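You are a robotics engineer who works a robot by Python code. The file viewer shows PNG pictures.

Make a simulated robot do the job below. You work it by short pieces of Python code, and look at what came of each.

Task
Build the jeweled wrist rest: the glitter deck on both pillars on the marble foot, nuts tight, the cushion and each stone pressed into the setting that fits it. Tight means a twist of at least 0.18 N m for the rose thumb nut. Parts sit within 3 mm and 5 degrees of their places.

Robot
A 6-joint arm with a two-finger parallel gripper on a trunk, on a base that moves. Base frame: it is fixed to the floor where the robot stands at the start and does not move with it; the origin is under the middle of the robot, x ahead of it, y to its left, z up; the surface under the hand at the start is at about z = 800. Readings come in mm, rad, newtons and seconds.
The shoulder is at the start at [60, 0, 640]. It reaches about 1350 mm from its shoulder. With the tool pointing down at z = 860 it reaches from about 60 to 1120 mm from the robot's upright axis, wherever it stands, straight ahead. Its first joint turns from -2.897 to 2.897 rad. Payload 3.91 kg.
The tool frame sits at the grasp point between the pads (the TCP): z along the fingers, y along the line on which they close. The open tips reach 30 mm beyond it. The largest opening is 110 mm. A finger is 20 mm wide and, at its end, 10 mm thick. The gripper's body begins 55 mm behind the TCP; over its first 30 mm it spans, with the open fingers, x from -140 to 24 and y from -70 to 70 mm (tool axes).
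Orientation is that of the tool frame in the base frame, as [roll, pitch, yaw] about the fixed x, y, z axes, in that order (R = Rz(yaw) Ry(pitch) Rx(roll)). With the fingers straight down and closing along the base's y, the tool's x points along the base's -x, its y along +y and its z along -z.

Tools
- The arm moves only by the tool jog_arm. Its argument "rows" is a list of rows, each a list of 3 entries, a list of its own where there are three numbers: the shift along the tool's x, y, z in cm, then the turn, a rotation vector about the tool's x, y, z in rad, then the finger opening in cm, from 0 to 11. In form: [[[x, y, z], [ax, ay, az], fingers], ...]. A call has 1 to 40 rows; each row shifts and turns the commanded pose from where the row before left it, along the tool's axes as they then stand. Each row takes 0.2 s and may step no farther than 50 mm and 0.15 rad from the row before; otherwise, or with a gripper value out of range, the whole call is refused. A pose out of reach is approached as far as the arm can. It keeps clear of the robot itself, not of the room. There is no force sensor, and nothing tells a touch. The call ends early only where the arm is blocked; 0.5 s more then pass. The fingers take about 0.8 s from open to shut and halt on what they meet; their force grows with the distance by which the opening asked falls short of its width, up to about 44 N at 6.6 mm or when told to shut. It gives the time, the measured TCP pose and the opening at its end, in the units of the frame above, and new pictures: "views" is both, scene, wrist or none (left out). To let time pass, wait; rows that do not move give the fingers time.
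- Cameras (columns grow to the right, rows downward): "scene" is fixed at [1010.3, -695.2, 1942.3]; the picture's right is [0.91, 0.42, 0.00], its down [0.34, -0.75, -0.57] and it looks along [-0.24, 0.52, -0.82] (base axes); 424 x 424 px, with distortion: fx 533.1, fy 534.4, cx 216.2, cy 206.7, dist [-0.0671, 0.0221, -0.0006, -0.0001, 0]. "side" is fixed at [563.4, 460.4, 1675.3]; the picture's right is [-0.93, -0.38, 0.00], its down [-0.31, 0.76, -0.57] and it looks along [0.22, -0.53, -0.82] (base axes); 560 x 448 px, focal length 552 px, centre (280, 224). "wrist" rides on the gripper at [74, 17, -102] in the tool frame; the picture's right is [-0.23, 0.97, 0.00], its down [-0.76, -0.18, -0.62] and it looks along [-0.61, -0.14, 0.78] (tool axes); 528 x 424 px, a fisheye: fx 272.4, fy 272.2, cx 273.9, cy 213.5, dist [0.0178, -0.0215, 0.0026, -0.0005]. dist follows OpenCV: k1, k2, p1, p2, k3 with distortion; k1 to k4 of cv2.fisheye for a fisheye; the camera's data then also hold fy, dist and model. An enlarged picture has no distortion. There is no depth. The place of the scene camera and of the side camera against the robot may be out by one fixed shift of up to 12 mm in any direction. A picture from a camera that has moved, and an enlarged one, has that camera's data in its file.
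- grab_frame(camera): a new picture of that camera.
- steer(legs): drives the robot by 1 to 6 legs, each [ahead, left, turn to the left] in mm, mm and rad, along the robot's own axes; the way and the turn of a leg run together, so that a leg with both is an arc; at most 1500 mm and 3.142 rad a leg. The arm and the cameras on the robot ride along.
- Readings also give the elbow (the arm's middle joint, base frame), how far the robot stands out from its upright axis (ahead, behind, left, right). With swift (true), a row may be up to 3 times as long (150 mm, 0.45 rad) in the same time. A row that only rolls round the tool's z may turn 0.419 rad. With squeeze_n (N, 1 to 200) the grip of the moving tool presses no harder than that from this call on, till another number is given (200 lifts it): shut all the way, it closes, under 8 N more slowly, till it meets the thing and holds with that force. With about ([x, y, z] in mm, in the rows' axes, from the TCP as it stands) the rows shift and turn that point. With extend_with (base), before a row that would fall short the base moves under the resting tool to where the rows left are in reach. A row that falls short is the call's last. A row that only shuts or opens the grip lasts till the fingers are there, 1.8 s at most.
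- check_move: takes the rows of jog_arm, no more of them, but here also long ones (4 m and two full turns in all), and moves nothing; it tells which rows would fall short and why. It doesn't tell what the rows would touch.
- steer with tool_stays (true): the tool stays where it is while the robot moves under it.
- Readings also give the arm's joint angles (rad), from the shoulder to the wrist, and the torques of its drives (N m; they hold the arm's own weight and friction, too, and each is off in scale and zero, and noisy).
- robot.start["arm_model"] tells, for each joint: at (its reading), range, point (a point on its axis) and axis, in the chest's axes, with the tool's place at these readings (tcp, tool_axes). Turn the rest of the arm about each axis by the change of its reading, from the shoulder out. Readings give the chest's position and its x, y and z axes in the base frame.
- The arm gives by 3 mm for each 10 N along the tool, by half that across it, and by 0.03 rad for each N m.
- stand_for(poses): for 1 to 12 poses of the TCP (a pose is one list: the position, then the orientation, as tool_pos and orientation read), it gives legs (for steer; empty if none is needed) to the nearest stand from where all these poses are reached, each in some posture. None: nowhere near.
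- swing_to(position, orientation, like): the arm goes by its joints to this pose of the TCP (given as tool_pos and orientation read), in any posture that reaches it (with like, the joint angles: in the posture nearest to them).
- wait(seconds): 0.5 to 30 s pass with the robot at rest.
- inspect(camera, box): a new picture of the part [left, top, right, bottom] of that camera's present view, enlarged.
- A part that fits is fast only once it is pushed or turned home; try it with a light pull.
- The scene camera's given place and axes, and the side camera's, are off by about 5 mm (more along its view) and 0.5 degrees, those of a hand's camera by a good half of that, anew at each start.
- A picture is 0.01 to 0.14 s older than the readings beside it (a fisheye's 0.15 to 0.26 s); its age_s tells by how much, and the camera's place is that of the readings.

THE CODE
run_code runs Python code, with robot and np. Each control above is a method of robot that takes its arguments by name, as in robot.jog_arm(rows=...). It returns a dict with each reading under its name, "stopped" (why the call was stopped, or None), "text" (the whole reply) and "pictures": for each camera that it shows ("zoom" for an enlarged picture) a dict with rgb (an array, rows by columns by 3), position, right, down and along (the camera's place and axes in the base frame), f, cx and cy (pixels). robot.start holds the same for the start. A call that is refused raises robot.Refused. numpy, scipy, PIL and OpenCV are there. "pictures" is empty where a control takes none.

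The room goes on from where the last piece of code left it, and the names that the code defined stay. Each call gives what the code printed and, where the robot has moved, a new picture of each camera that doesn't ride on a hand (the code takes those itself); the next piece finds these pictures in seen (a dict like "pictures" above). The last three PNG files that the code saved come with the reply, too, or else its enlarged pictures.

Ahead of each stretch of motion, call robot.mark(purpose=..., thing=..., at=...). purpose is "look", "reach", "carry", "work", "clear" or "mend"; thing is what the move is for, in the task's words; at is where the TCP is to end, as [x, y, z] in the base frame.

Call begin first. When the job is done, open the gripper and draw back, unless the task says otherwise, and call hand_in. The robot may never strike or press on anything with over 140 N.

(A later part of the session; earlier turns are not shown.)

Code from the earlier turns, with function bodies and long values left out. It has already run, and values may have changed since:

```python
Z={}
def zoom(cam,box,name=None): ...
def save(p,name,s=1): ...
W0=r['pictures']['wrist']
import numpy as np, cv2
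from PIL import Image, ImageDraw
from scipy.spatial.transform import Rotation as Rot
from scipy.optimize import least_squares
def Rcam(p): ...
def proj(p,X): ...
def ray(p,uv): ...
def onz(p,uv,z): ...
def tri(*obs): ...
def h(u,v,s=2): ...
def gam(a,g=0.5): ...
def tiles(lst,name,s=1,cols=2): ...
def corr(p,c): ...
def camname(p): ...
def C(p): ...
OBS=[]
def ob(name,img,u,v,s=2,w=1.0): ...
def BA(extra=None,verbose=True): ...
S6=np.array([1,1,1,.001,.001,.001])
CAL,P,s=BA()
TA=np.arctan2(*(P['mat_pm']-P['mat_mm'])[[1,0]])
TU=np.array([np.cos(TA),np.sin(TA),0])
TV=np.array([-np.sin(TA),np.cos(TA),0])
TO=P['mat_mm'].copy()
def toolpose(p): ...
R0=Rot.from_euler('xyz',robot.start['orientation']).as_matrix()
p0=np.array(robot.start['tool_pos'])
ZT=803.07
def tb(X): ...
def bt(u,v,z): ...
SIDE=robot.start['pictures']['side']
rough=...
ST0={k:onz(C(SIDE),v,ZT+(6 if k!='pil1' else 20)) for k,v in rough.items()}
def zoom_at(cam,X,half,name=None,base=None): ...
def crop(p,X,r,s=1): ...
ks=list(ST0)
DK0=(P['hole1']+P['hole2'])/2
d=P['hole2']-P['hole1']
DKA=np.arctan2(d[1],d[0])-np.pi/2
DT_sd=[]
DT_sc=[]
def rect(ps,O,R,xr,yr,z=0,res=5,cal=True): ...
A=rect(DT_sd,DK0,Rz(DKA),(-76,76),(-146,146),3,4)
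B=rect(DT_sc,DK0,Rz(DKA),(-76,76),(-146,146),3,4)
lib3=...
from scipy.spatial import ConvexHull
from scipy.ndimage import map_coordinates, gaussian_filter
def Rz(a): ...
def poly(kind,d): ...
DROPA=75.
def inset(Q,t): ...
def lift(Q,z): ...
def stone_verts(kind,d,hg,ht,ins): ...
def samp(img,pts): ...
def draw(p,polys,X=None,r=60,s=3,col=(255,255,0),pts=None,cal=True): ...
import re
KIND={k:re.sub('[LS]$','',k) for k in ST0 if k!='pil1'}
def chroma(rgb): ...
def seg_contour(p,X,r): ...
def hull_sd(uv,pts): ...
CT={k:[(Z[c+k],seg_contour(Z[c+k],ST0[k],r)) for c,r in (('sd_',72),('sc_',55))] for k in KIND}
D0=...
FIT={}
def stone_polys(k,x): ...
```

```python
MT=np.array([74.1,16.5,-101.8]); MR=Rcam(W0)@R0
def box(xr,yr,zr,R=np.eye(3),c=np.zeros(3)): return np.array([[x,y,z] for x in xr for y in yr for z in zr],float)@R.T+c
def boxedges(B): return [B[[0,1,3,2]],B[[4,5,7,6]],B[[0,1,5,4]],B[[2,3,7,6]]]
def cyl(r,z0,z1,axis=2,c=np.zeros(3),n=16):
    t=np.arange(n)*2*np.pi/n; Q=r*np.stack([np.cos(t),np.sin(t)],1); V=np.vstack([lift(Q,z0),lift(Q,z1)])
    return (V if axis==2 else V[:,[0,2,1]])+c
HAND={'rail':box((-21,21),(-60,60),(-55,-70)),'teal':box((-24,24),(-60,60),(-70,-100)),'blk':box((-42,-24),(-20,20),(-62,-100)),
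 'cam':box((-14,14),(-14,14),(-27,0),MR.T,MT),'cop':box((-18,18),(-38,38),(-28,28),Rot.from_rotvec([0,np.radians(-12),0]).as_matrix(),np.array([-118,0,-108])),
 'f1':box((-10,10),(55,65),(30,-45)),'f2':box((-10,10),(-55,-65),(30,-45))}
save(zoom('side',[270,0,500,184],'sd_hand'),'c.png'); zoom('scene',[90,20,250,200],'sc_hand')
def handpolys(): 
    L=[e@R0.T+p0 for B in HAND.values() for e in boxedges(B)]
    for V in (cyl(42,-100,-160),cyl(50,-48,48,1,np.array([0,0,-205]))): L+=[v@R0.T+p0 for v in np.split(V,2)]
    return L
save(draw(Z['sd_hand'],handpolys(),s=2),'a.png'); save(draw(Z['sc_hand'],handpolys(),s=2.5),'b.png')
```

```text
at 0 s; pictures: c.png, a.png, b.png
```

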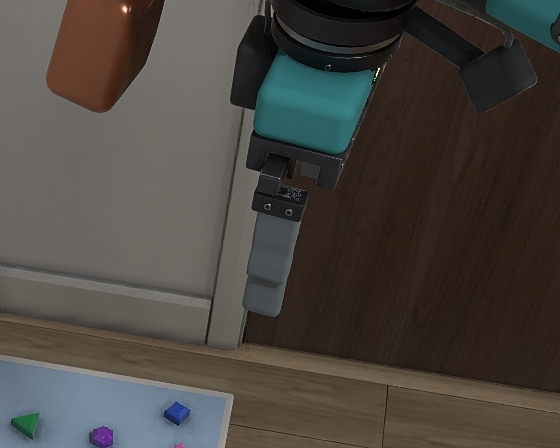

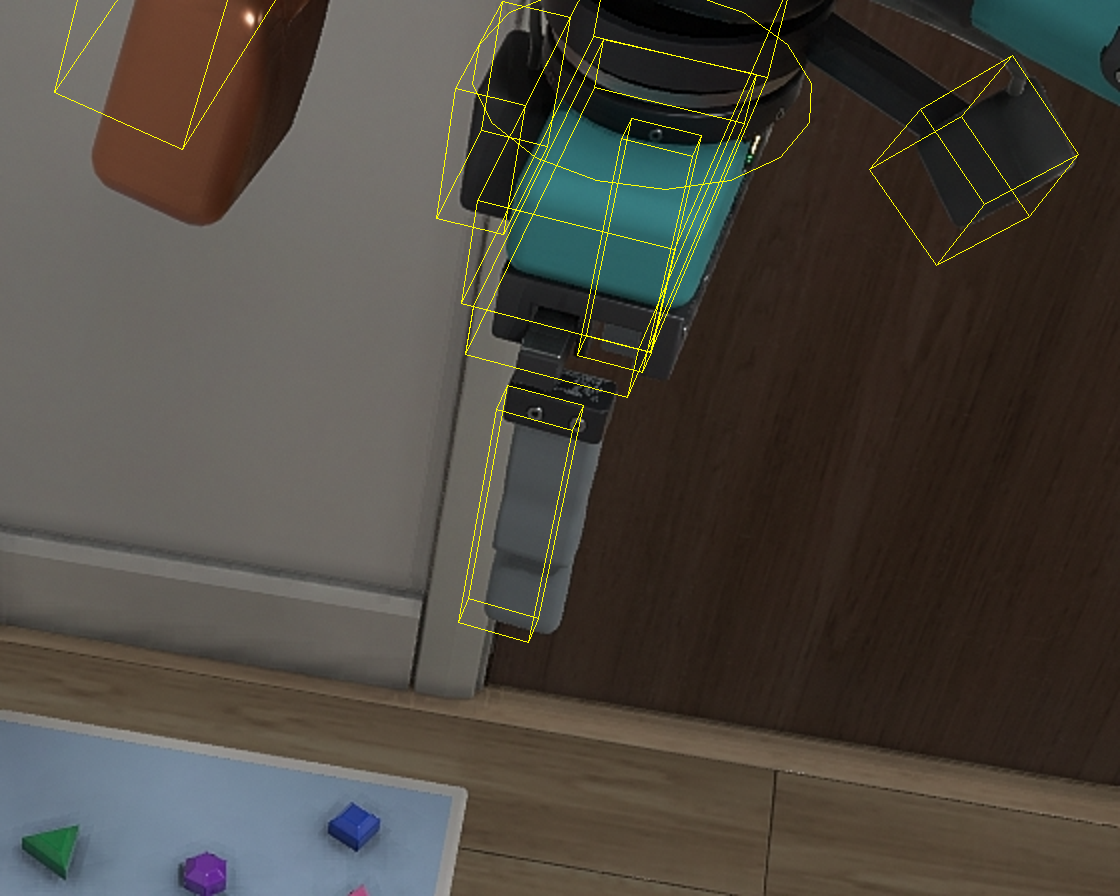

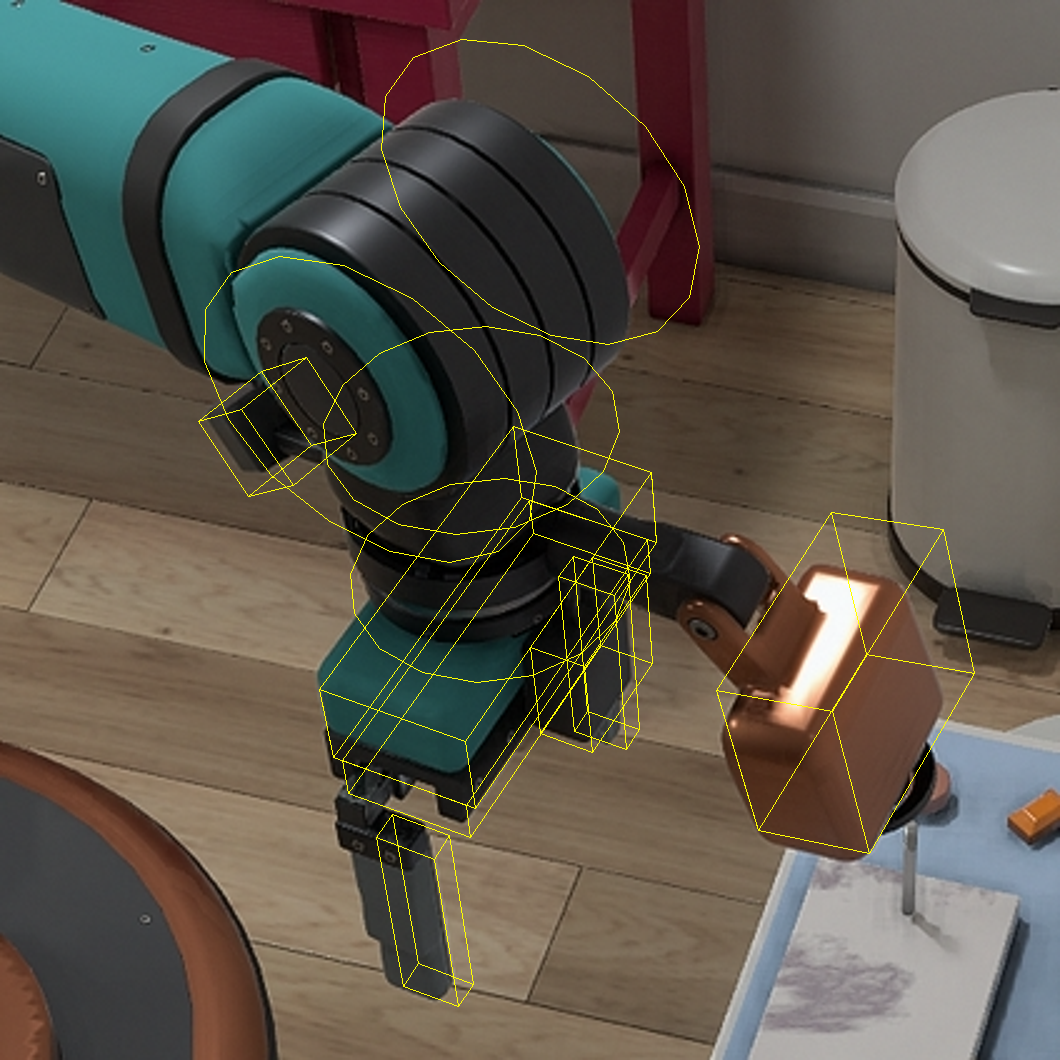

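```python
def tw(V,p=p0,R=R0): return np.array(V,float)@R.T+p
fp=[tw([[10,s*55,30],[-10,s*55,30],[-10,s*55,-20],[10,s*55,-20]]) for s in (1,-1)]+[tw([[10,s*55,30],[-10,s*55,30],[-10,s*65,30],[10,s*65,30]]) for s in (1,-1)]
zoom('wrist',[360,120,448,208],'w0_fp'); zoom('wrist',[115,165,203,253],'w0_fm')
tiles([draw(Z['w0_fm'],fp,s=1.4,cal=False),draw(Z['w0_fp'],fp,s=1.4,cal=False)],'a.png')
zoom('side',[335,62,428,136],'sd_f'); zoom('scene',[120,125,190,195],'sc_f')
save(draw(Z['sd_f'],fp,s=2),'b.png'); save(draw(Z['sc_f'],fp,s=2),'c.png')
```

```text
at 0 s; pictures: a.png, b.png, c.png
```

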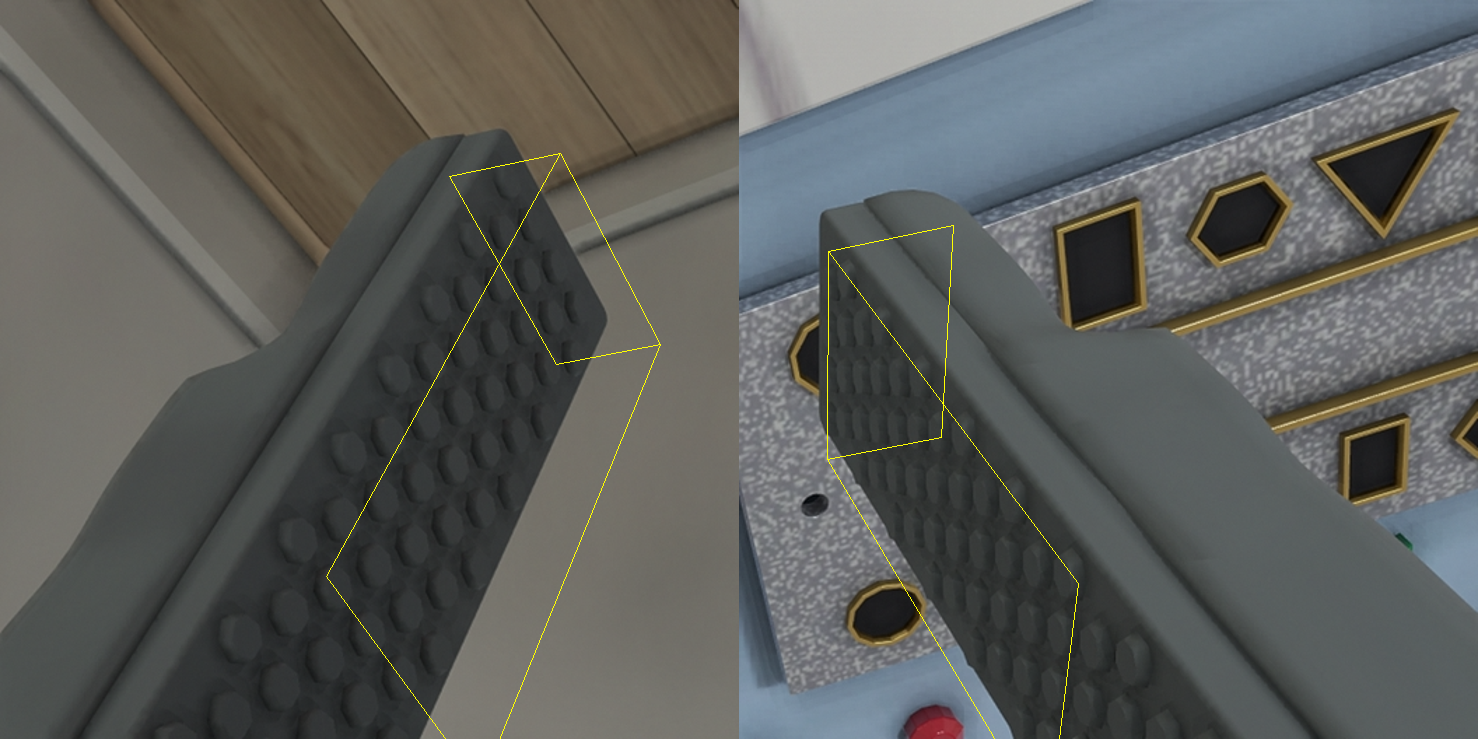

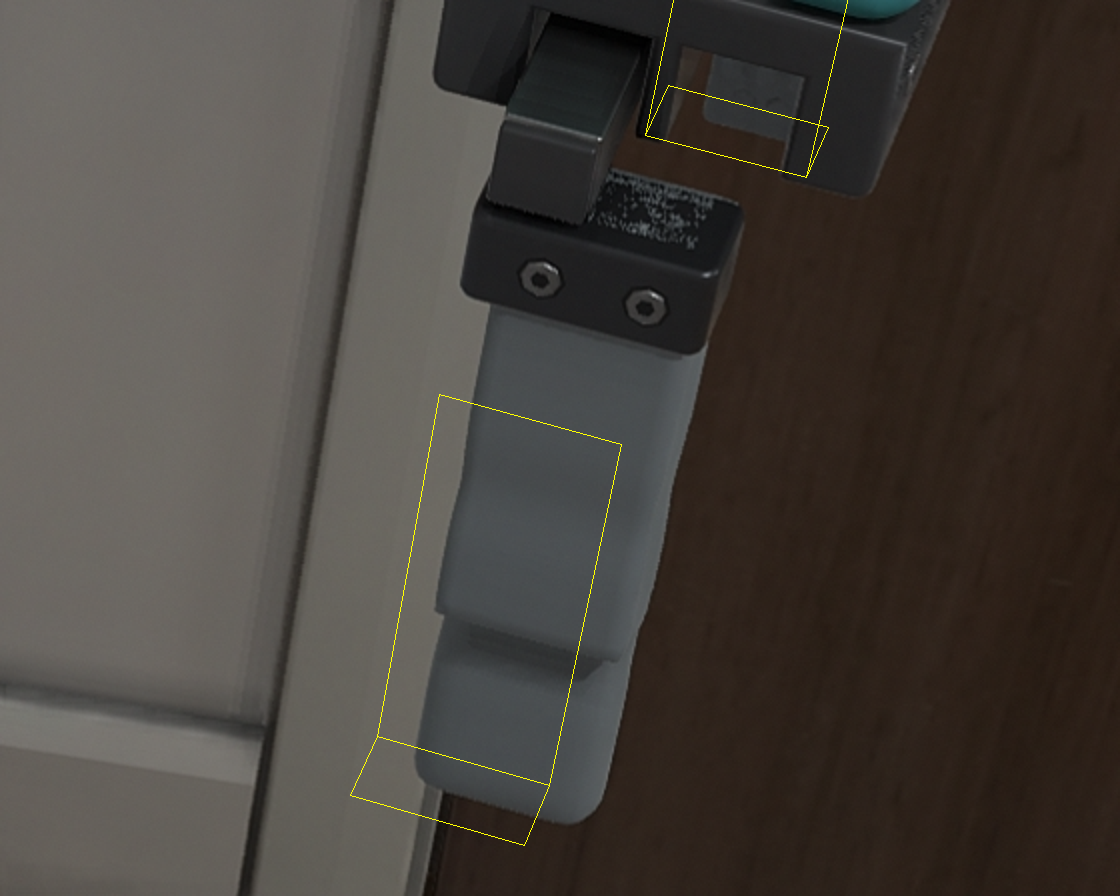

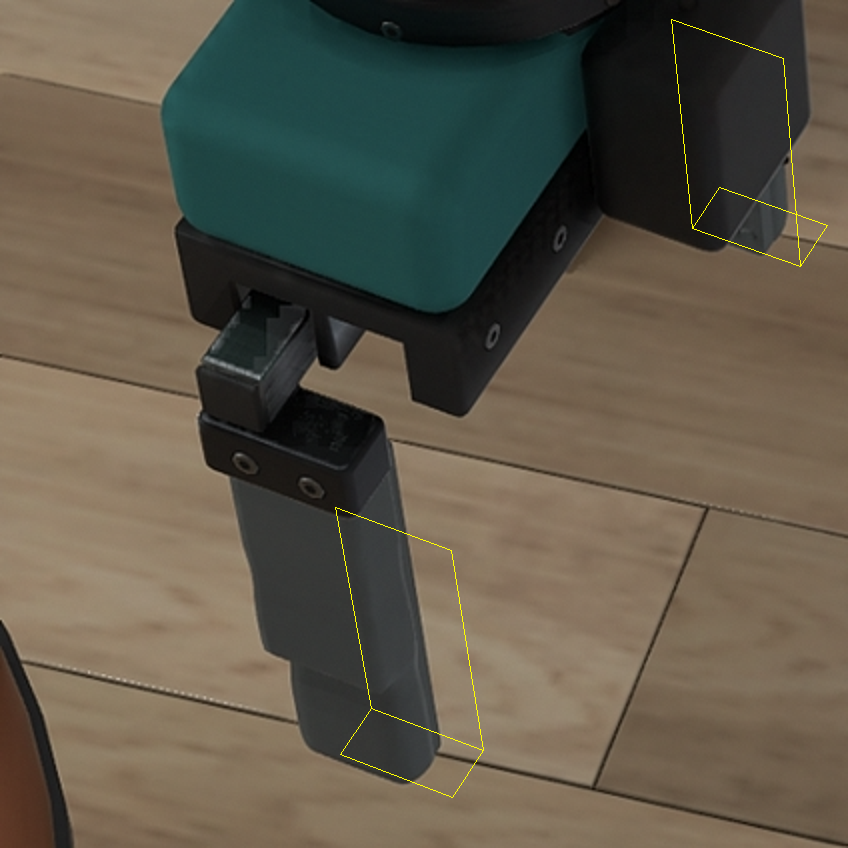

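```python
zoom('wrist',[75,260,163,348],'w0_s1'); zoom('wrist',[335,210,463,310],'w0_s2')
tiles([Z['w0_s1'],Z['w0_s2']],'a.png',1.4)
save(draw(Z['w0_fm'],[],s=2),'b.png'); save(draw(Z['w0_fp'],[],s=2),'c.png')
```

```text
at 0 s; pictures: a.png, b.png, c.png
```

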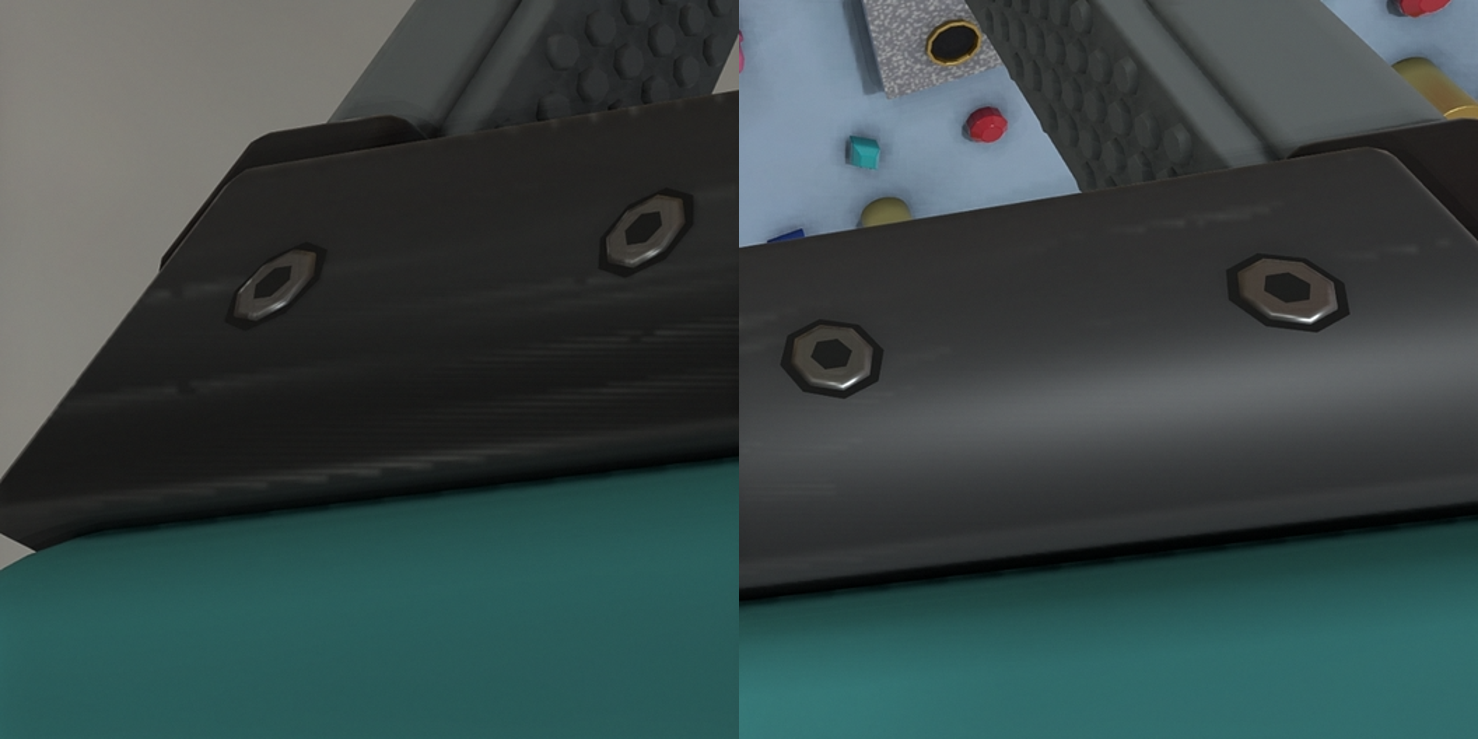

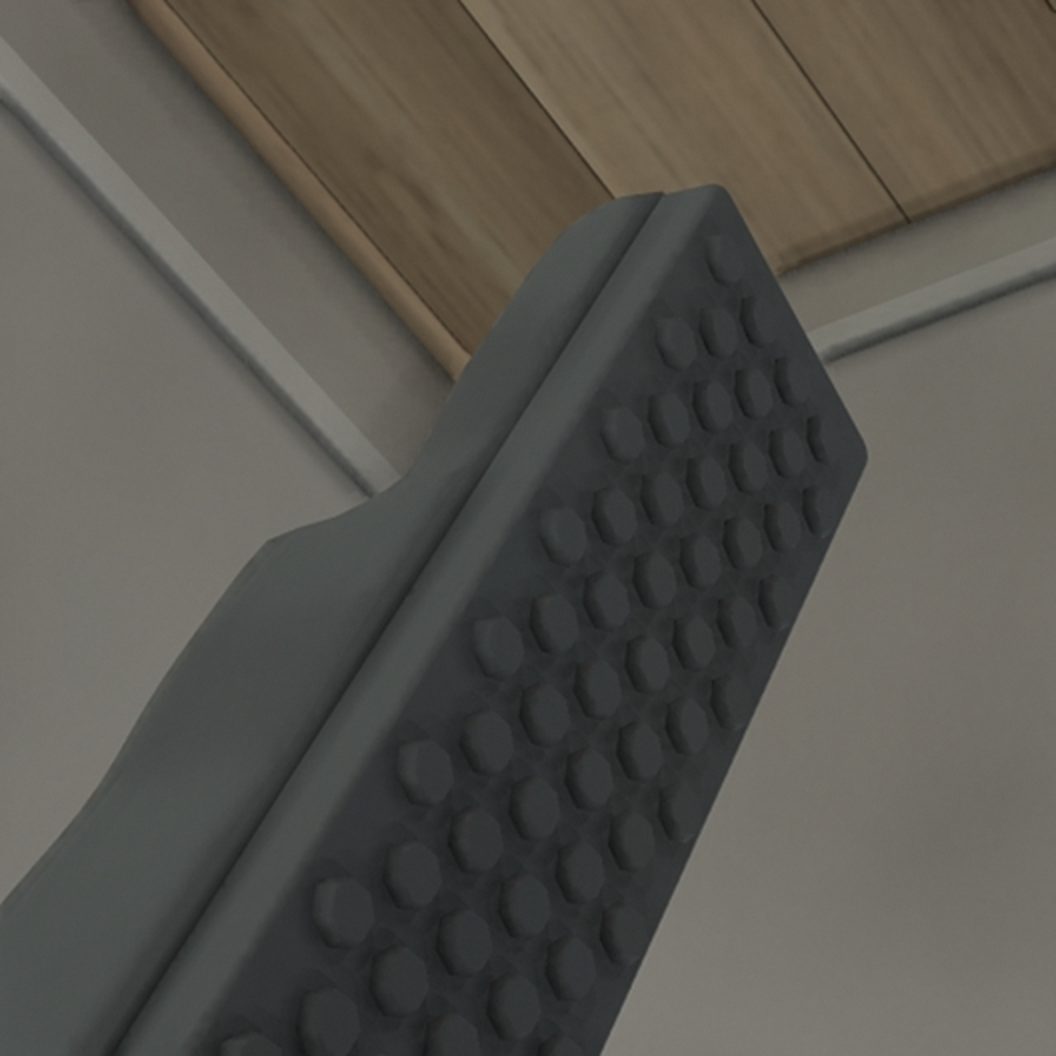

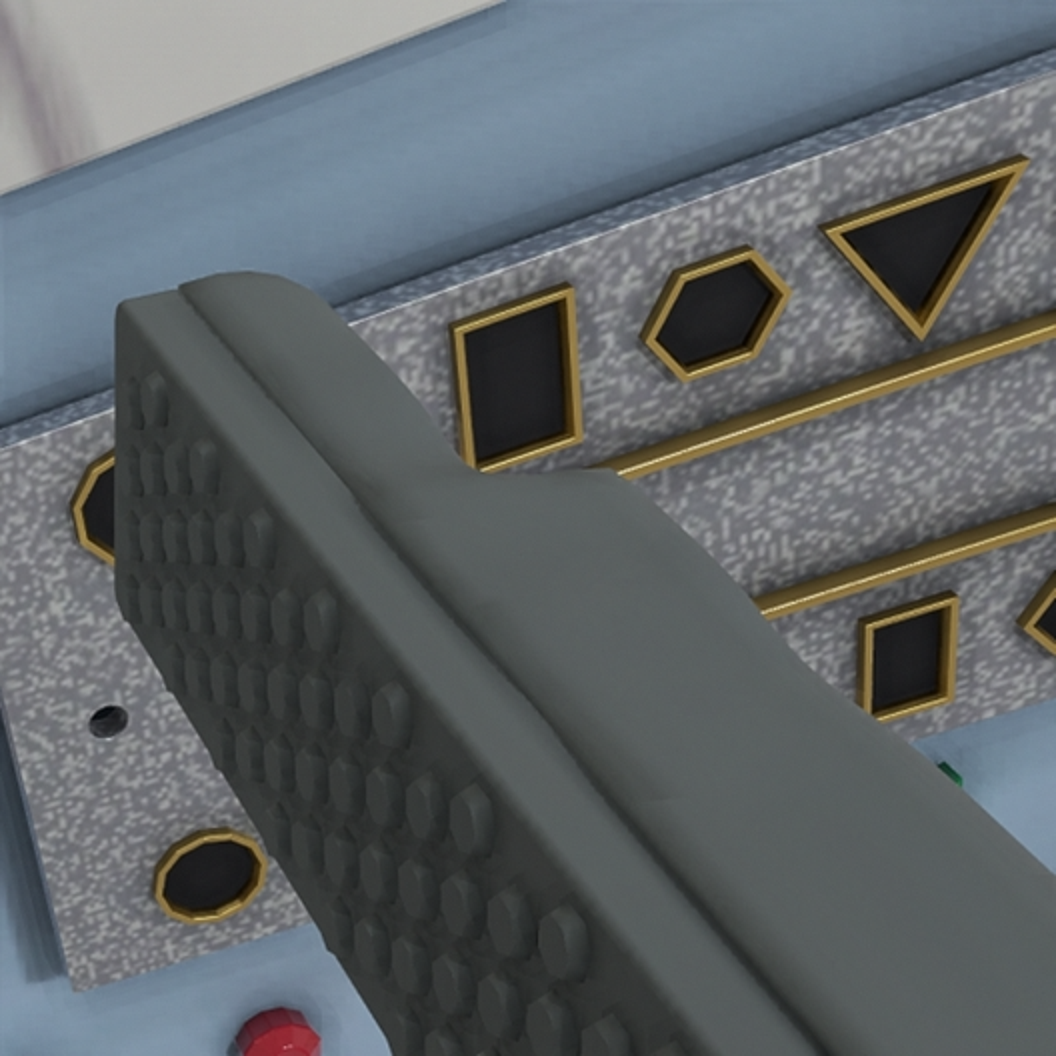

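```python
TOBS=[]
def tob(f,img,u,v,s=2,w=1.): TOBS.append((f,img,np.array(h(u,v,s)),w))
# q: a,y1,y2,zs,b,yb,zb,xn,z0,pitch
tob(lambda q:[q[0],-q[1],q[3]],'w0_s1',272,285,1.4); tob(lambda q:[q[0],-q[2],q[3]],'w0_s1',643,229,1.4)
tob(lambda q:[q[0],q[2],q[3]],'w0_s2',92,353,1.4); tob(lambda q:[q[0],q[1],q[3]],'w0_s2',548,287,1.4)
tob(lambda q:[-q[0],-q[1],q[3]],'sc_f',492,336); tob(lambda q:[-q[0],-q[2],q[3]],'sc_f',560,238)
tob(lambda q:[-q[4],q[5],q[6]],'sd_f',540,279); tob(lambda q:[q[4],q[5],q[6]],'sd_f',645,306)
tob(lambda q:[q[4],-q[5],q[6]],'sc_f',245,463); tob(lambda q:[-q[4],-q[5],q[6]],'sc_f',312,488)
for i,uv in enumerate([(727,258),(679,344),(624,435),(564,537),(499,647),(427,773),(345,912)]): tob(lambda q,i=i:[q[7],-55,q[8]-i*q[9]],'w0_fm',*uv,2,.3)
for i,uv in enumerate([(151,400),(201,468),(256,540),(316,620),(388,714),(467,820),(558,943)]): tob(lambda q,i=i:[q[7],55,q[8]-i*q[9]],'w0_fp',*uv,2,.3)
for j,uv in enumerate([(427,773),(489,742),(547,715),(600,688),(649,664),(694,642),(737,621)]): tob(lambda q,j=j:[q[7]*(1-j/3.5),-55,q[8]-(5-j/2)*q[9]],'w0_fm',*uv,2,.3)
tob(lambda q:[10,-55.3,30],'w0_fm',722,180,2,.15); tob(lambda q:[-10,-55.3,30],'w0_fm',870,457,2,.15)
tob(lambda q:[10,55.3,30],'w0_fp',117,301,2,.15); tob(lambda q:[-10,55.3,30],'w0_fp',116,603,2,.15)
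tob(lambda q:[0,63.8,29],'sd_f',505,812,2,.15); tob(lambda q:[0,-63.8,29],'sc_f',355,768,2,.15)
Q0=np.array([21,48,28,-62,6,66,-42,7,26,5.])
def BA2():
    names=sorted({o[0] for o in OBS}); X0=np.array([P[n] for n in names]); idx={n:i for i,n in enumerate(names)}
    def unpack(x): return {'scene':x[0:6]*S6,'side':x[6:12]*S6,'wrist':x[12:18]*S6},x[18:21],x[21:31],x[31:].reshape(-1,3)
    def res(x):
        cal,sh,q,X=unpack(x); r=[]; cc={}
        def g(im):
            if im not in cc: cc[im]=corr(Z[im],cal[camname(Z[im])])
            return cc[im]
        for n,im,uv,w in OBS: r+=list((proj(g(im),X[idx[n]])[0]-uv)*w/0.6)
        for f,im,uv,w in TOBS: r+=list((proj(g(im),tw(f(q)))[0]-uv)*w/0.6)
        for k in ['scene','side']:
            R=Rcam(robot.start['pictures'][k]); r+=list((cal[k][:3]-R@sh)/[3,3,6]); r+=list(cal[k][3:]/0.006)
        r+=list(sh/6); r+=list(cal['wrist'][:3]/[1.8,1.8,3]); r+=list(cal['wrist'][3:]/0.0035)
        z=[X[idx[n],2] for n in names if n.startswith('mat')]; r+=list((np.array(z)-np.mean(z))/0.1)
        return np.array(r)
    s=least_squares(res,np.r_[CAL['scene']/S6,CAL['side']/S6,CAL['wrist']/S6,0,0,0,Q0,X0.ravel()],loss='soft_l1',f_scale=2)
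    cal,sh,q,X=unpack(s.x)
    for k in cal: print(k,cal[k][:3],np.degrees(cal[k][3:]))
    print('shift',sh,'q',q,'rms',np.sqrt(np.mean(s.fun[:2*len(OBS)]**2)))
    print(s.fun[2*len(OBS):2*len(OBS)+2*len(TOBS)])
    return cal,{n:X[idx[n]] for n in names}
CAL,P=BA2()
for n in P: print(n,P[n])
```

```text
scene [ 6.16  9.47 12.63] [ 0.28 -0.67 -0.11]
side [ 3.98  4.11 18.14] [-0.21 -0.08 -0.14]
wrist [1.85 1.82 4.67] [-0.15  0.12 -0.14]
shift [  1.88  -2.29 -11.82] q [ 24.94  44.06  24.17 -64.25   5.49  67.46 -45.51   6.92  24.6    8.29] rms 0.5439398635868798
[ -0.79 -10.96   0.67  -6.24   0.97   3.46   0.23   6.24   1.63  -1.62  -0.45   0.93  -0.13  -0.59   0.27   0.58   0.48   0.25  -0.51  -0.19   0.11
   1.24  -0.05   0.81   0.34   1.2    0.6    1.23   0.5    2.04   0.28   2.11   0.32   2.8    0.35  -2.53  -0.14  -3.47  -0.55  -3.62  -0.64  -3.68
  -1.87  -4.74  -2.61  -5.81  -3.63  -7.49   0.28   2.11  -0.06   1.81  -0.52   1.1   -0.71   0.91  -0.79   0.44  -0.68  -0.09  -0.79  -0.5    0.62
  -1.74   1.11  -0.78   1.58  -0.29   1.21   0.8   -1.21  -1.63  -0.66  -0.46]
dk_mm [800.62 -31.66 825.26]
dk_mp [754.48 244.31 825.22]
dk_pm [939.77  -7.8  825.99]
dk_pp [893.34 268.07 825.27]
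fr_mm [838.52  29.13 831.48]
fr_mp [810.28 199.45 832.42]
fr_pm [883.83  38.03 831.02]
fr_pp [855.44 206.7  832.24]
ft_mm [ 677.08 -149.64  818.91]
ft_mp [630.49 131.1  818.28]
ft_pm [ 769.67 -133.88  818.52]
ft_pp [721.97 146.79 819.35]
hole1 [866.83  -0.58 825.43]
hole2 [826.93 237.23 825.68]
mat_mm [ 687.98 -301.1   803.48]
mat_mp [598.73 228.95 803.48]
mat_pm [1111.69 -230.53  803.49]
mat_pp [1022.5   299.92  803.46]
nut1 [829.1  -98.11 818.07]
nut2 [654.35 192.77 817.42]
pil2 [1001.98  246.62  843.31]
stud1 [ 719.71 -120.14  880.23]
stud2 [679.76 117.96 879.39]
at 0 s; pictures: none, as the robot has not moved
```

```python
def BA3(sp=0.5,sr=0.003):
    names=sorted({o[0] for o in OBS}); X0=np.array([P[n] for n in names]); idx={n:i for i,n in enumerate(names)}
    def unpack(x): return {'scene':x[0:6]*S6,'side':x[6:12]*S6,'wrist':x[12:18]*S6},x[18:21],x[21:31],x[31:37]*S6,x[37:].reshape(-1,3)
    def res(x):
        cal,sh,q,e,X=unpack(x); r=[]; cc={}
        E=Rot.from_rotvec(e[3:]).as_matrix()
        def g(im):
            if im not in cc:
                c=corr(Z[im],cal[camname(Z[im])])
                if camname(Z[im])=='wrist':
                    c['position']=p0+e[:3]+E@(c['position']-p0)
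                    for a in ('right','down','along'): c[a]=E@c[a]
                cc[im]=c
            return cc[im]
        for n,im,uv,w in OBS: r+=list((proj(g(im),X[idx[n]])[0]-uv)*w/0.6)
        for f,im,uv,w in TOBS: r+=list((proj(g(im),tw(f(q),p0+e[:3],E@R0))[0]-uv)*w/0.6)
        for k in ['scene','side']:
            R=Rcam(robot.start['pictures'][k]); r+=list((cal[k][:3]-R@sh)/[3,3,6]); r+=list(cal[k][3:]/0.006)
        r+=list(sh/6); r+=list(cal['wrist'][:3]/[1.8,1.8,3]); r+=list(cal['wrist'][3:]/0.0035); r+=list(e[:3]/sp)+list(e[3:]/sr)
        z=[X[idx[n],2] for n in names if n.startswith('mat')]; r+=list((np.array(z)-np.mean(z))/0.1)
        return np.array(r)
    s=least_squares(res,np.r_[CAL['scene']/S6,CAL['side']/S6,CAL['wrist']/S6,0,0,0,Q0,np.zeros(6),X0.ravel()],loss='soft_l1',f_scale=2)
    cal,sh,q,e,X=unpack(s.x)
    for k in cal: print(k,cal[k][:3],np.degrees(cal[k][3:]))
    print('shift',sh,'q',q,'e',e[:3],e[3:]*1e3,'rms',np.sqrt(np.mean(s.fun[:2*len(OBS)]**2)))
    print(s.fun[2*len(OBS):2*len(OBS)+2*len(TOBS)])
    return cal,{n:X[idx[n]] for n in names}
CAL,P=BA3()
for n in P: print(n,P[n])
```

```text
scene [ 2.89  9.51 12.77] [ 0.29 -0.51  0.04]
side [ 2.23  3.24 18.24] [-0.23  0.01  0.03]
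wrist [1.83 2.07 4.58] [-0.04  0.12 -0.22]
shift [  1.56  -2.94 -11.39] q [ 24.88  44.04  24.16 -64.39   5.49  67.47 -45.75   6.93  24.52   8.3 ] e [-0.01  0.02  0.06] [ 0.82 -2.48 -4.47] rms 0.5422565472244865
[ -0.96 -12.39   0.74  -7.31   1.05   3.54   0.11   6.84   1.44  -1.6   -0.55   0.93  -0.08  -0.72   0.27   0.68   0.49   0.3   -0.51  -0.16   0.36
   1.27   0.15   0.79   0.49   1.14   0.68   1.12   0.51   1.89   0.19   1.92   0.12   2.57   0.45  -1.93  -0.04  -2.9   -0.45  -3.09  -0.53  -3.18
  -1.75  -4.27  -2.47  -5.37  -3.47  -7.07   0.19   1.92  -0.11   1.67  -0.53   1.    -0.69   0.86  -0.75   0.44  -0.62  -0.06  -0.71  -0.42   0.83
  -1.78   1.23  -0.79   1.59  -0.02   1.2    1.06  -1.44  -1.46  -0.52  -0.3 ]
dk_mm [800.98 -32.08 825.72]
dk_mp [755.82 243.97 825.72]
dk_pm [940.15  -8.71 826.5 ]
dk_pp [894.72 267.24 825.79]
fr_mm [839.07  28.54 831.95]
fr_mp [811.45 198.92 832.93]
fr_pm [884.4   37.29 831.51]
fr_pp [856.61 206.01 832.74]
ft_mm [ 677.07 -149.6   819.32]
ft_mp [631.48 131.2  818.75]
ft_pm [ 769.68 -134.16  818.95]
ft_pp [723.   146.58 819.79]
hole1 [867.27  -1.24 825.92]
hole2 [828.22 236.64 826.2 ]
mat_mm [ 687.44 -301.01  803.94]
mat_mp [600.03 229.13 803.95]
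mat_pm [1111.24 -231.93  803.96]
mat_pp [1024.    298.66  803.94]
nut1 [829.21 -98.6  818.52]
nut2 [655.52 192.77 817.9 ]
pil2 [1003.25  245.43  843.87]
stud1 [ 719.76 -120.29  880.63]
stud2 [680.66 117.87 879.83]
at 0 s; pictures: none, as the robot has not moved
```

```python
WT=[t for t in TOBS if camname(Z[t[1]])=='wrist']
def resw(x,ws=1):
    cal=x[:6]*S6; q=x[6:16]; r=[]
    for f,im,uv,w in WT:
        V=np.array(f(q),float)
        if abs(abs(V[1])-55)<1e-9: V[1]+=np.sign(V[1])*x[16]
        if abs(V[1]-55)<3: V[2]+=x[17]
        r+=list((proj(corr(Z[im],cal),tw(V))[0]-uv)*w/0.6)
    r+=list(cal[:3]/[3,3,4])+list(cal[3:]/0.006)+list((q-Q0)/30)+[x[16]/.5,x[17]/.01]
    return np.array(r)
s=least_squares(resw,np.r_[np.zeros(6),Q0,0,0]); print(s.x[:3],np.degrees(s.x[3:6]/1e3),s.x[6:]); print(s.fun)
print(np.sqrt(np.diag(np.linalg.inv(s.jac.T@s.jac))))
print(R0,MR)
```

```text
[0.48 2.45 4.37] [ 0.15  0.64 -0.13] [ 26.73  42.21  23.13 -66.07   6.    66.   -42.     6.79  24.98   8.4    0.14  -0.01]
[-4.62 -5.31  3.15 -2.84  3.68  3.   -2.25  4.87  0.4   1.46  0.34  1.11  0.83  1.62  1.18  1.82  1.15  2.88  0.96  3.28  0.99  4.42 -0.39 -1.45
 -0.55 -2.47 -0.58 -2.71 -0.24 -2.84 -0.95 -3.96 -1.1  -5.08 -1.41 -6.78  0.96  3.28  0.43  2.7  -0.19  1.72 -0.56  1.3  -0.81  0.62 -0.86 -0.12
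 -1.13 -0.7   0.63 -1.44  0.88 -0.36  1.13  0.51  0.61  1.39  0.16  0.82  1.09  0.44  1.85 -0.39  0.19 -0.19 -0.16 -0.14  0.    0.    0.   -0.01
 -0.03  0.11  0.27 -0.82]
[ 0.21  0.52  0.55  3.12  1.44  0.64  0.38  0.33  0.19  0.53 30.   30.   30.    0.1   0.5   0.05  0.25  0.01]
[[-1.  0.  0.]
 [ 0.  1.  0.]
 [-0.  0. -1.]] [[-0.22  0.97  0.  ]
 [-0.76 -0.17 -0.62]
 [-0.61 -0.14  0.78]]
at 0 s; pictures: none, as the robot has not moved
```

```python
def warp_to(src,dst):
    H,W=dst['rgb'].shape[:2]; gx,gy=np.meshgrid(np.arange(W)+.5,np.arange(H)+.5)
    d=np.stack([(gx-dst['cx'])/dst['f'],(gy-dst['cy'])/dst['f'],np.ones_like(gx)],-1).reshape(-1,3)@Rcam(dst)
    uv=proj(src,np.array(src['position'])+d*1000)-.5
    return cv2.remap(src['rgb'],uv[:,0].reshape(H,W).astype(np.float32),uv[:,1].reshape(H,W).astype(np.float32),cv2.INTER_CUBIC)
def gray(a): return cv2.cvtColor(a,cv2.COLOR_RGB2GRAY).astype(np.float32)
for k in ['w0_s1','w0_s2','w0_fm','w0_fp','w0_near','w0_far','w0_deck']:
    a=gray(warp_to(W0,Z[k])); b=cv2.GaussianBlur(gray(Z[k]['rgb']),(0,0),2.5)
    M=np.eye(2,3,dtype=np.float32); cc,M=cv2.findTransformECC(a,b,M,cv2.MOTION_AFFINE,(3,100,1e-6))
    print(k,Z[k]['f'],Z[k]['cx'],Z[k]['cy'],'%.3f'%cc,np.round(M[:,:2].ravel()-[1,0,0,1],4)*1000,M@[264,264,1]-264)
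```

```text
w0_s1 930.8 932.4 -136.6 0.991 [ 5.9  1.5  0.1 -0.2] [-0.32  0.51]
w0_s2 815.2 -185.9 87.8 0.987 [-4.8  1.6  0.  -4.8] [-0.39 -0.54]
w0_fm 1324.2 880.2 289.1 0.986 [ 0.4 -4.5  0.8  7.7] [-0.32  2.57]
w0_fp 1172.2 -382.9 520.8 0.973 [-3.8  0.   2.   1.8] [-0.64  0.63]
w0_near 858.4 296.9 521.8 0.984 [-0.5 -2.2 -3.4 -0.9] [ 0.51 -0.13]
w0_far 614.2 -295.1 684.8 0.946 [-1.2 -0.5 -0.8 -0.1] [-0.37  0.34]
w0_deck 1294.6 -270.4 501.7 0.984 [-4.9  1.3  6.3  1.6] [0.17 0.55]
at 0 s; pictures: none, as the robot has not moved
```

```python
TA=np.arctan2(*(P['mat_pm']-P['mat_mm'])[[1,0]]); TU=np.array([np.cos(TA),np.sin(TA),0]); TV=np.array([-np.sin(TA),np.cos(TA),0]); TO=P['mat_mm'].copy(); ZT=TO[2]
print(np.degrees(TA),ZT)
for im,pts in [('sc_wall',[(388,289),(316,745)]),('sd_wall',[(637,601),(588,748)])]:
    for uv in pts: print(im,'floor',tb(onz(C(Z[im]),h(*uv),0)))
print(tb(P['mat_pm']),tb(P['pil2']))
MTc=MT+MR.T@CAL['wrist'][:3]; print(MTc)
HAND={'rail':box((-23,23),(-53,53),(-55,-72)),'teal':box((-24,24),(-55,55),(-72,-100)),'blk':box((-40,-24),(-18,18),(-64,-100)),
 'cam':box((-12,12),(-12,12),(-28,-3),MR.T,MTc),'cop':box((-17,17),(-32,32),(-27,27),Rot.from_rotvec([0,np.radians(-14),0]).as_matrix(),np.array([-110,0,-98])),
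 'f1':box((-10,10),(55,65),(30,-45)),'f2':box((-10,10),(-55,-65),(30,-45))}
def handpolys(): 
    L=[e@R0.T+p0 for B in HAND.values() for e in boxedges(B)]
    L+=[v@R0.T+p0 for v in np.split(cyl(36,-100,-160),2)]
    L+=[v@Rz(0.24).T@R0.T+p0 for v in np.split(cyl(43,-36,36,1,np.array([0,0,-205])),2)]
    return L
save(draw(Z['sd_hand'],handpolys(),s=2),'a.png'); save(draw(Z['sc_hand'],handpolys(),s=2.5),'b.png')
```

```text
9.257730925544372 803.9403098876741
sc_wall floor [ 423.11 1741.38    0.  ]
sc_wall floor [ 427.93 1252.33    0.  ]
sd_wall floor [ 432.2  -825.65    0.  ]
sd_wall floor [ 431.77 -730.64    0.  ]
[429.39  -0.   803.96] [399.6  488.51 843.87]
[ 69.33  17.28 -99.5 ]
at 0 s; pictures: a.png, b.png
```

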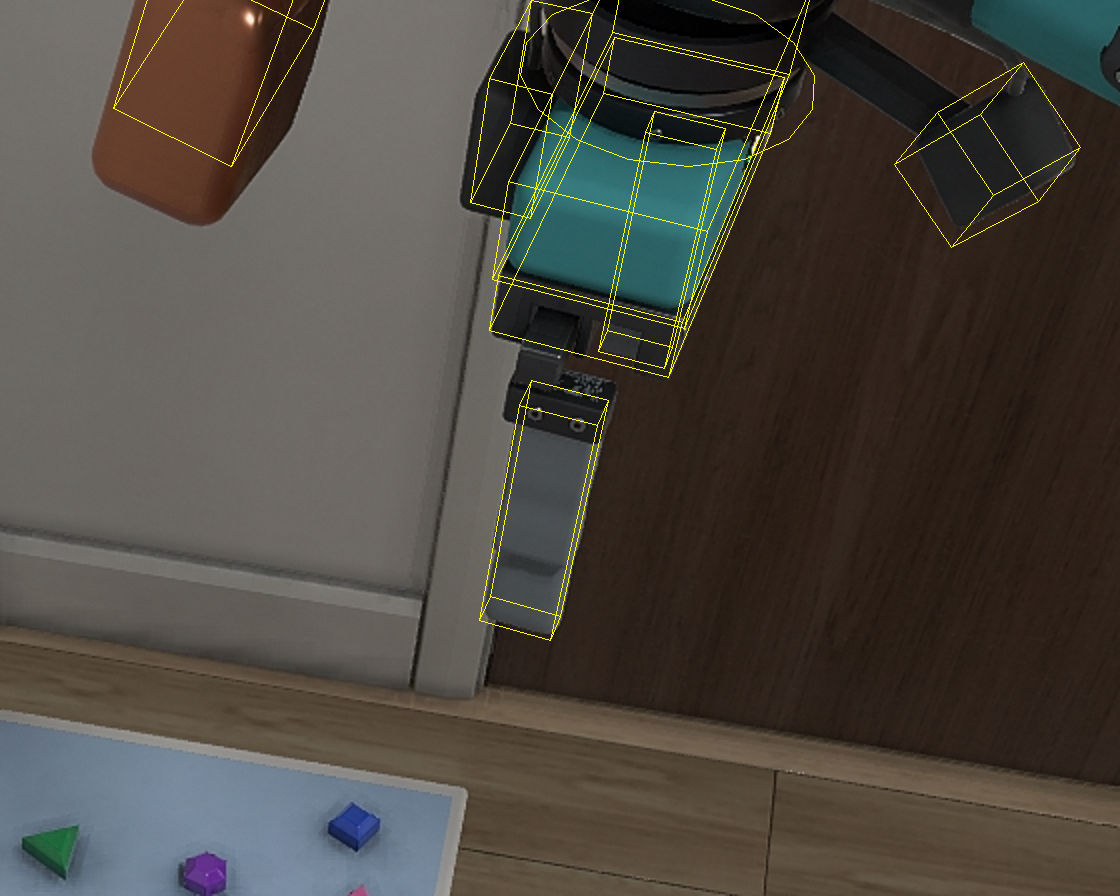

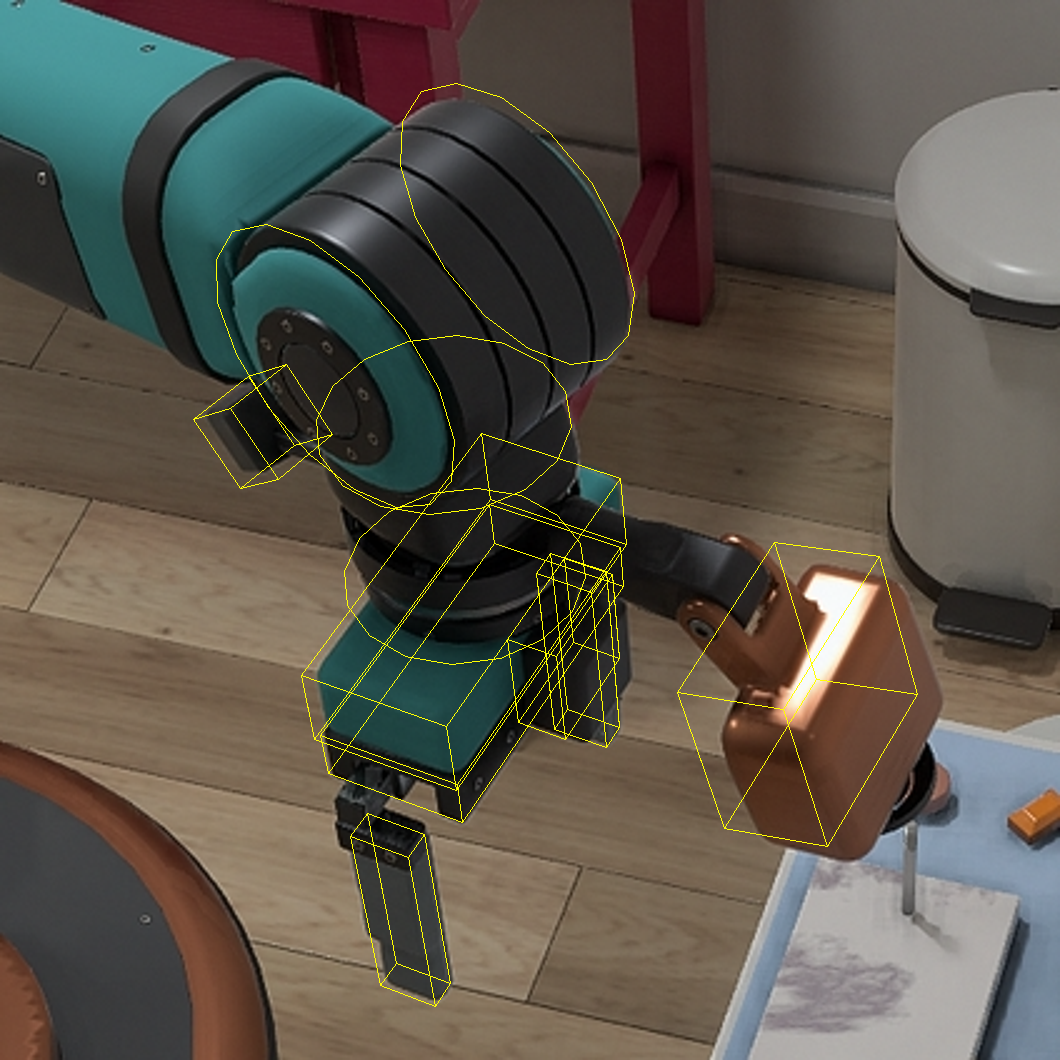

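```python
AM=robot.start['arm_model']; CH=np.array(robot.start['chest position']); CA=np.array(robot.start['chest axes']).T
JI=[0,1,3,4,5,6]
def fk(q,frames=False):
    R=np.eye(3); t=np.zeros(3); fr=[]
    for j,i in enumerate(JI):
        a=np.array(AM['axis'][i]); a=a/np.linalg.norm(a); c=np.array(AM['point'][i]); Rj=Rot.from_rotvec(a*(q[j]-AM['at'][i])).as_matrix()
        fr.append((CA@(R@c+t)+CH,CA@R@a))
        t=R@(c-Rj@c)+t; R=R@Rj
    p=CA@(R@np.array(AM['tcp'])+t)+CH; Rt=CA@R@np.array(AM['tool_axes']).T
    return (p,Rt,fr) if frames else (p,Rt)
def jac(q):
    p,R,fr=fk(q,True); return p,R,np.array([np.r_[np.cross(a,p-c),a] for c,a in fr]).T
def ik(p,R,q):
    q=np.array(q,float)
    for it in range(60):
        pc,Rc,J=jac(q); e=np.r_[p-pc,Rot.from_matrix(R@Rc.T).as_rotvec()]
        if np.linalg.norm(e[:3])<.01 and np.linalg.norm(e[3:])<1e-4: break
        dq=np.linalg.lstsq(J,e,rcond=None)[0]; q+=dq*min(1,.3/np.abs(dq).max())
    return q
QR=np.array([AM['range'][i] for i in JI]); q0=np.array([AM['at'][i] for i in JI])
print(fk(q0))
def ori(psi,th=0,ro=0):
    "psi: heading of the copper side (tool -x) in base, deg; th>0 leans the hand's body toward the copper side; ro rolls about tool x"
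    return Rz(np.radians(psi))@np.diag([-1,1,-1.])@Rot.from_euler('YX',np.radians([th,ro])).as_matrix()
print(ori(0,20))
def fill(B,n=5):
    t=np.linspace(0,1,n); return np.array([B[0]+a*(B[4]-B[0])+b*(B[2]-B[0])+c*(B[1]-B[0]) for a in t for b in t for c in t])
HAND['cop']=box((-141,-95),(-34,34),(-57,-125)); HAND['blk']=box((-43,-24),(-20,20),(-62,-100))
BODY=np.vstack([fill(HAND[k]) for k in ('rail','teal','blk','cam','cop')]+[cyl(38,-100,-165)])
def fingers(w): return np.vstack([fill(box((-10,10),(s*w/2,s*(w/2+10)),(30,12)),4) for s in (1,-1)]+[fill(box((-12,12),(s*w/2,s*(w/2+15)),(12,-55)),4) for s in (1,-1)])
def handpts(p,R,q,w):
    _,_,fr=fk(q,True); a=fr[4][1]; c=p+R@[0,0,-205]; e1=np.cross(a,[0,0,1.]); e1/=np.linalg.norm(e1); e2=np.cross(a,e1)
    Wp=np.array([c+s*45*a+46*(np.cos(t)*e1+np.sin(t)*e2) for s in(1,-1) for t in np.arange(16)*np.pi/8])
    return np.vstack([BODY@R.T+p,Wp]),fingers(w)@R.T+p
WALL=441.
def tbs(X): return np.c_[(X-TO)@TU,(X-TO)@TV,X[:,2]]
def boxdist(T,lo,hi): return np.linalg.norm(np.maximum(np.maximum(np.array(lo)-T,T-np.array(hi)),0),axis=1).min()
P['pil1']=tri((C(Z['sd_pil1']),np.array(proj(C(Z['sd_pil1']),P['pil2'])[0])*0+0+ (lambda p:p)(np.zeros(2))),(C(Z['sc_pil1']),np.zeros(2)))[0]*0
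def darkspot(p,X,r=22):
    u,v=proj(C(p),X)[0]; l,t=int(u)-r,int(v)-r; g=gray(p['rgb'][t:t+2*r,l:l+2*r]); th=(np.median(g)+np.percentile(g,3))/2
    n,lab,st,ce=cv2.connectedComponentsWithStats((g<th).astype(np.uint8)); i=1+np.argmin([np.linalg.norm(c-r)-.05*a for c,a in zip(ce[1:],st[1:,4])])
    return ce[i]+[l+.5,t+.5]
X=bt(398,230,ZT+40); P['pil1'],e=tri(*[(C(Z[k]),darkspot(Z[k],X)) for k in ('sd_pil1','sc_pil1')]); print('pil1',P['pil1'],tb(P['pil1']),e)
for nm in ('pil1','pil2'):
    out=[]
    for psi in range(-170,181,10):
        for th in (-30,-25,-20,-15,15,20,25,30):
            R=ori(psi+9.26,th); g=P[nm]-[0,0,11]; p=g-R@[0,0,19]
            q=ik(p,R,np.r_[q0[:5],-np.radians(psi+9.26)]); 
            b,f=handpts(p,R,q,46); T=tbs(b)
            cw=WALL-T[:,0].max(); cd=min(boxdist(T,(154,246,0),(298,530,ZT+29)),T[:,2].min()-ZT-12)
            if cw>8 and cd>8 and abs(q[5])<2.95: out.append((psi,th,round(cw),round(cd),np.round(q[3:],2)))
    print(nm); [print(o) for o in out]
```

```text
(array([ 637.27, -141.36, 1162.2 ]), array([[-1., -0.,  0.],
       [-0.,  1.,  0.],
       [-0.,  0., -1.]]))
[[-0.94  0.   -0.34]
 [ 0.    1.    0.  ]
 [ 0.34  0.   -0.94]]
pil1 [1038.66   -6.3   843.94] [394.06 234.36 843.94] [0.012208648028793337, 0.012208648028609591]
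pil1
(-170, 25, 13, 11, array([0.2 , 0.93, 2.68]))
(-160, 25, 9, 26, array([0.28, 0.98, 2.46]))
(-160, 30, 22, 12, array([0.36, 0.89, 2.39]))
(-150, 30, 17, 12, array([0.43, 0.98, 2.19]))
(-140, 30, 14, 12, array([0.48, 1.07, 2.  ]))
(-130, 30, 11, 12, array([0.51, 1.18, 1.84]))
(-120, 30, 10, 12, array([0.53, 1.29, 1.69]))
(130, 20, 9, 23, array([-0.26,  1.14, -2.3 ]))
(130, 25, 13, 9, array([-0.35,  1.06, -2.24]))
(140, 15, 8, 37, array([-0.15,  1.18, -2.54]))
(140, 20, 16, 23, array([-0.21,  1.08, -2.5 ]))
(140, 25, 21, 9, array([-0.28,  0.99, -2.44]))
(150, 20, 12, 23, array([-0.15,  1.04, -2.7 ]))
(150, 25, 24, 9, array([-0.2 ,  0.93, -2.66]))
(160, 25, 20, 9, array([-0.11,  0.9 , -2.89]))
pil2
(130, 30, 12, 12, array([-0.51,  1.13, -1.91]))
(140, 20, 10, 37, array([-0.28,  1.16, -2.21]))
(140, 25, 15, 26, array([-0.37,  1.09, -2.15]))
(140, 30, 20, 12, array([-0.47,  1.02, -2.08]))
(150, 25, 19, 13, array([-0.32,  1.02, -2.34]))
(160, 25, 15, 9, array([-0.24,  0.95, -2.55]))
(170, 25, 11, 9, array([-0.16,  0.91, -2.78]))
at 0 s; pictures: none, as the robot has not moved
```

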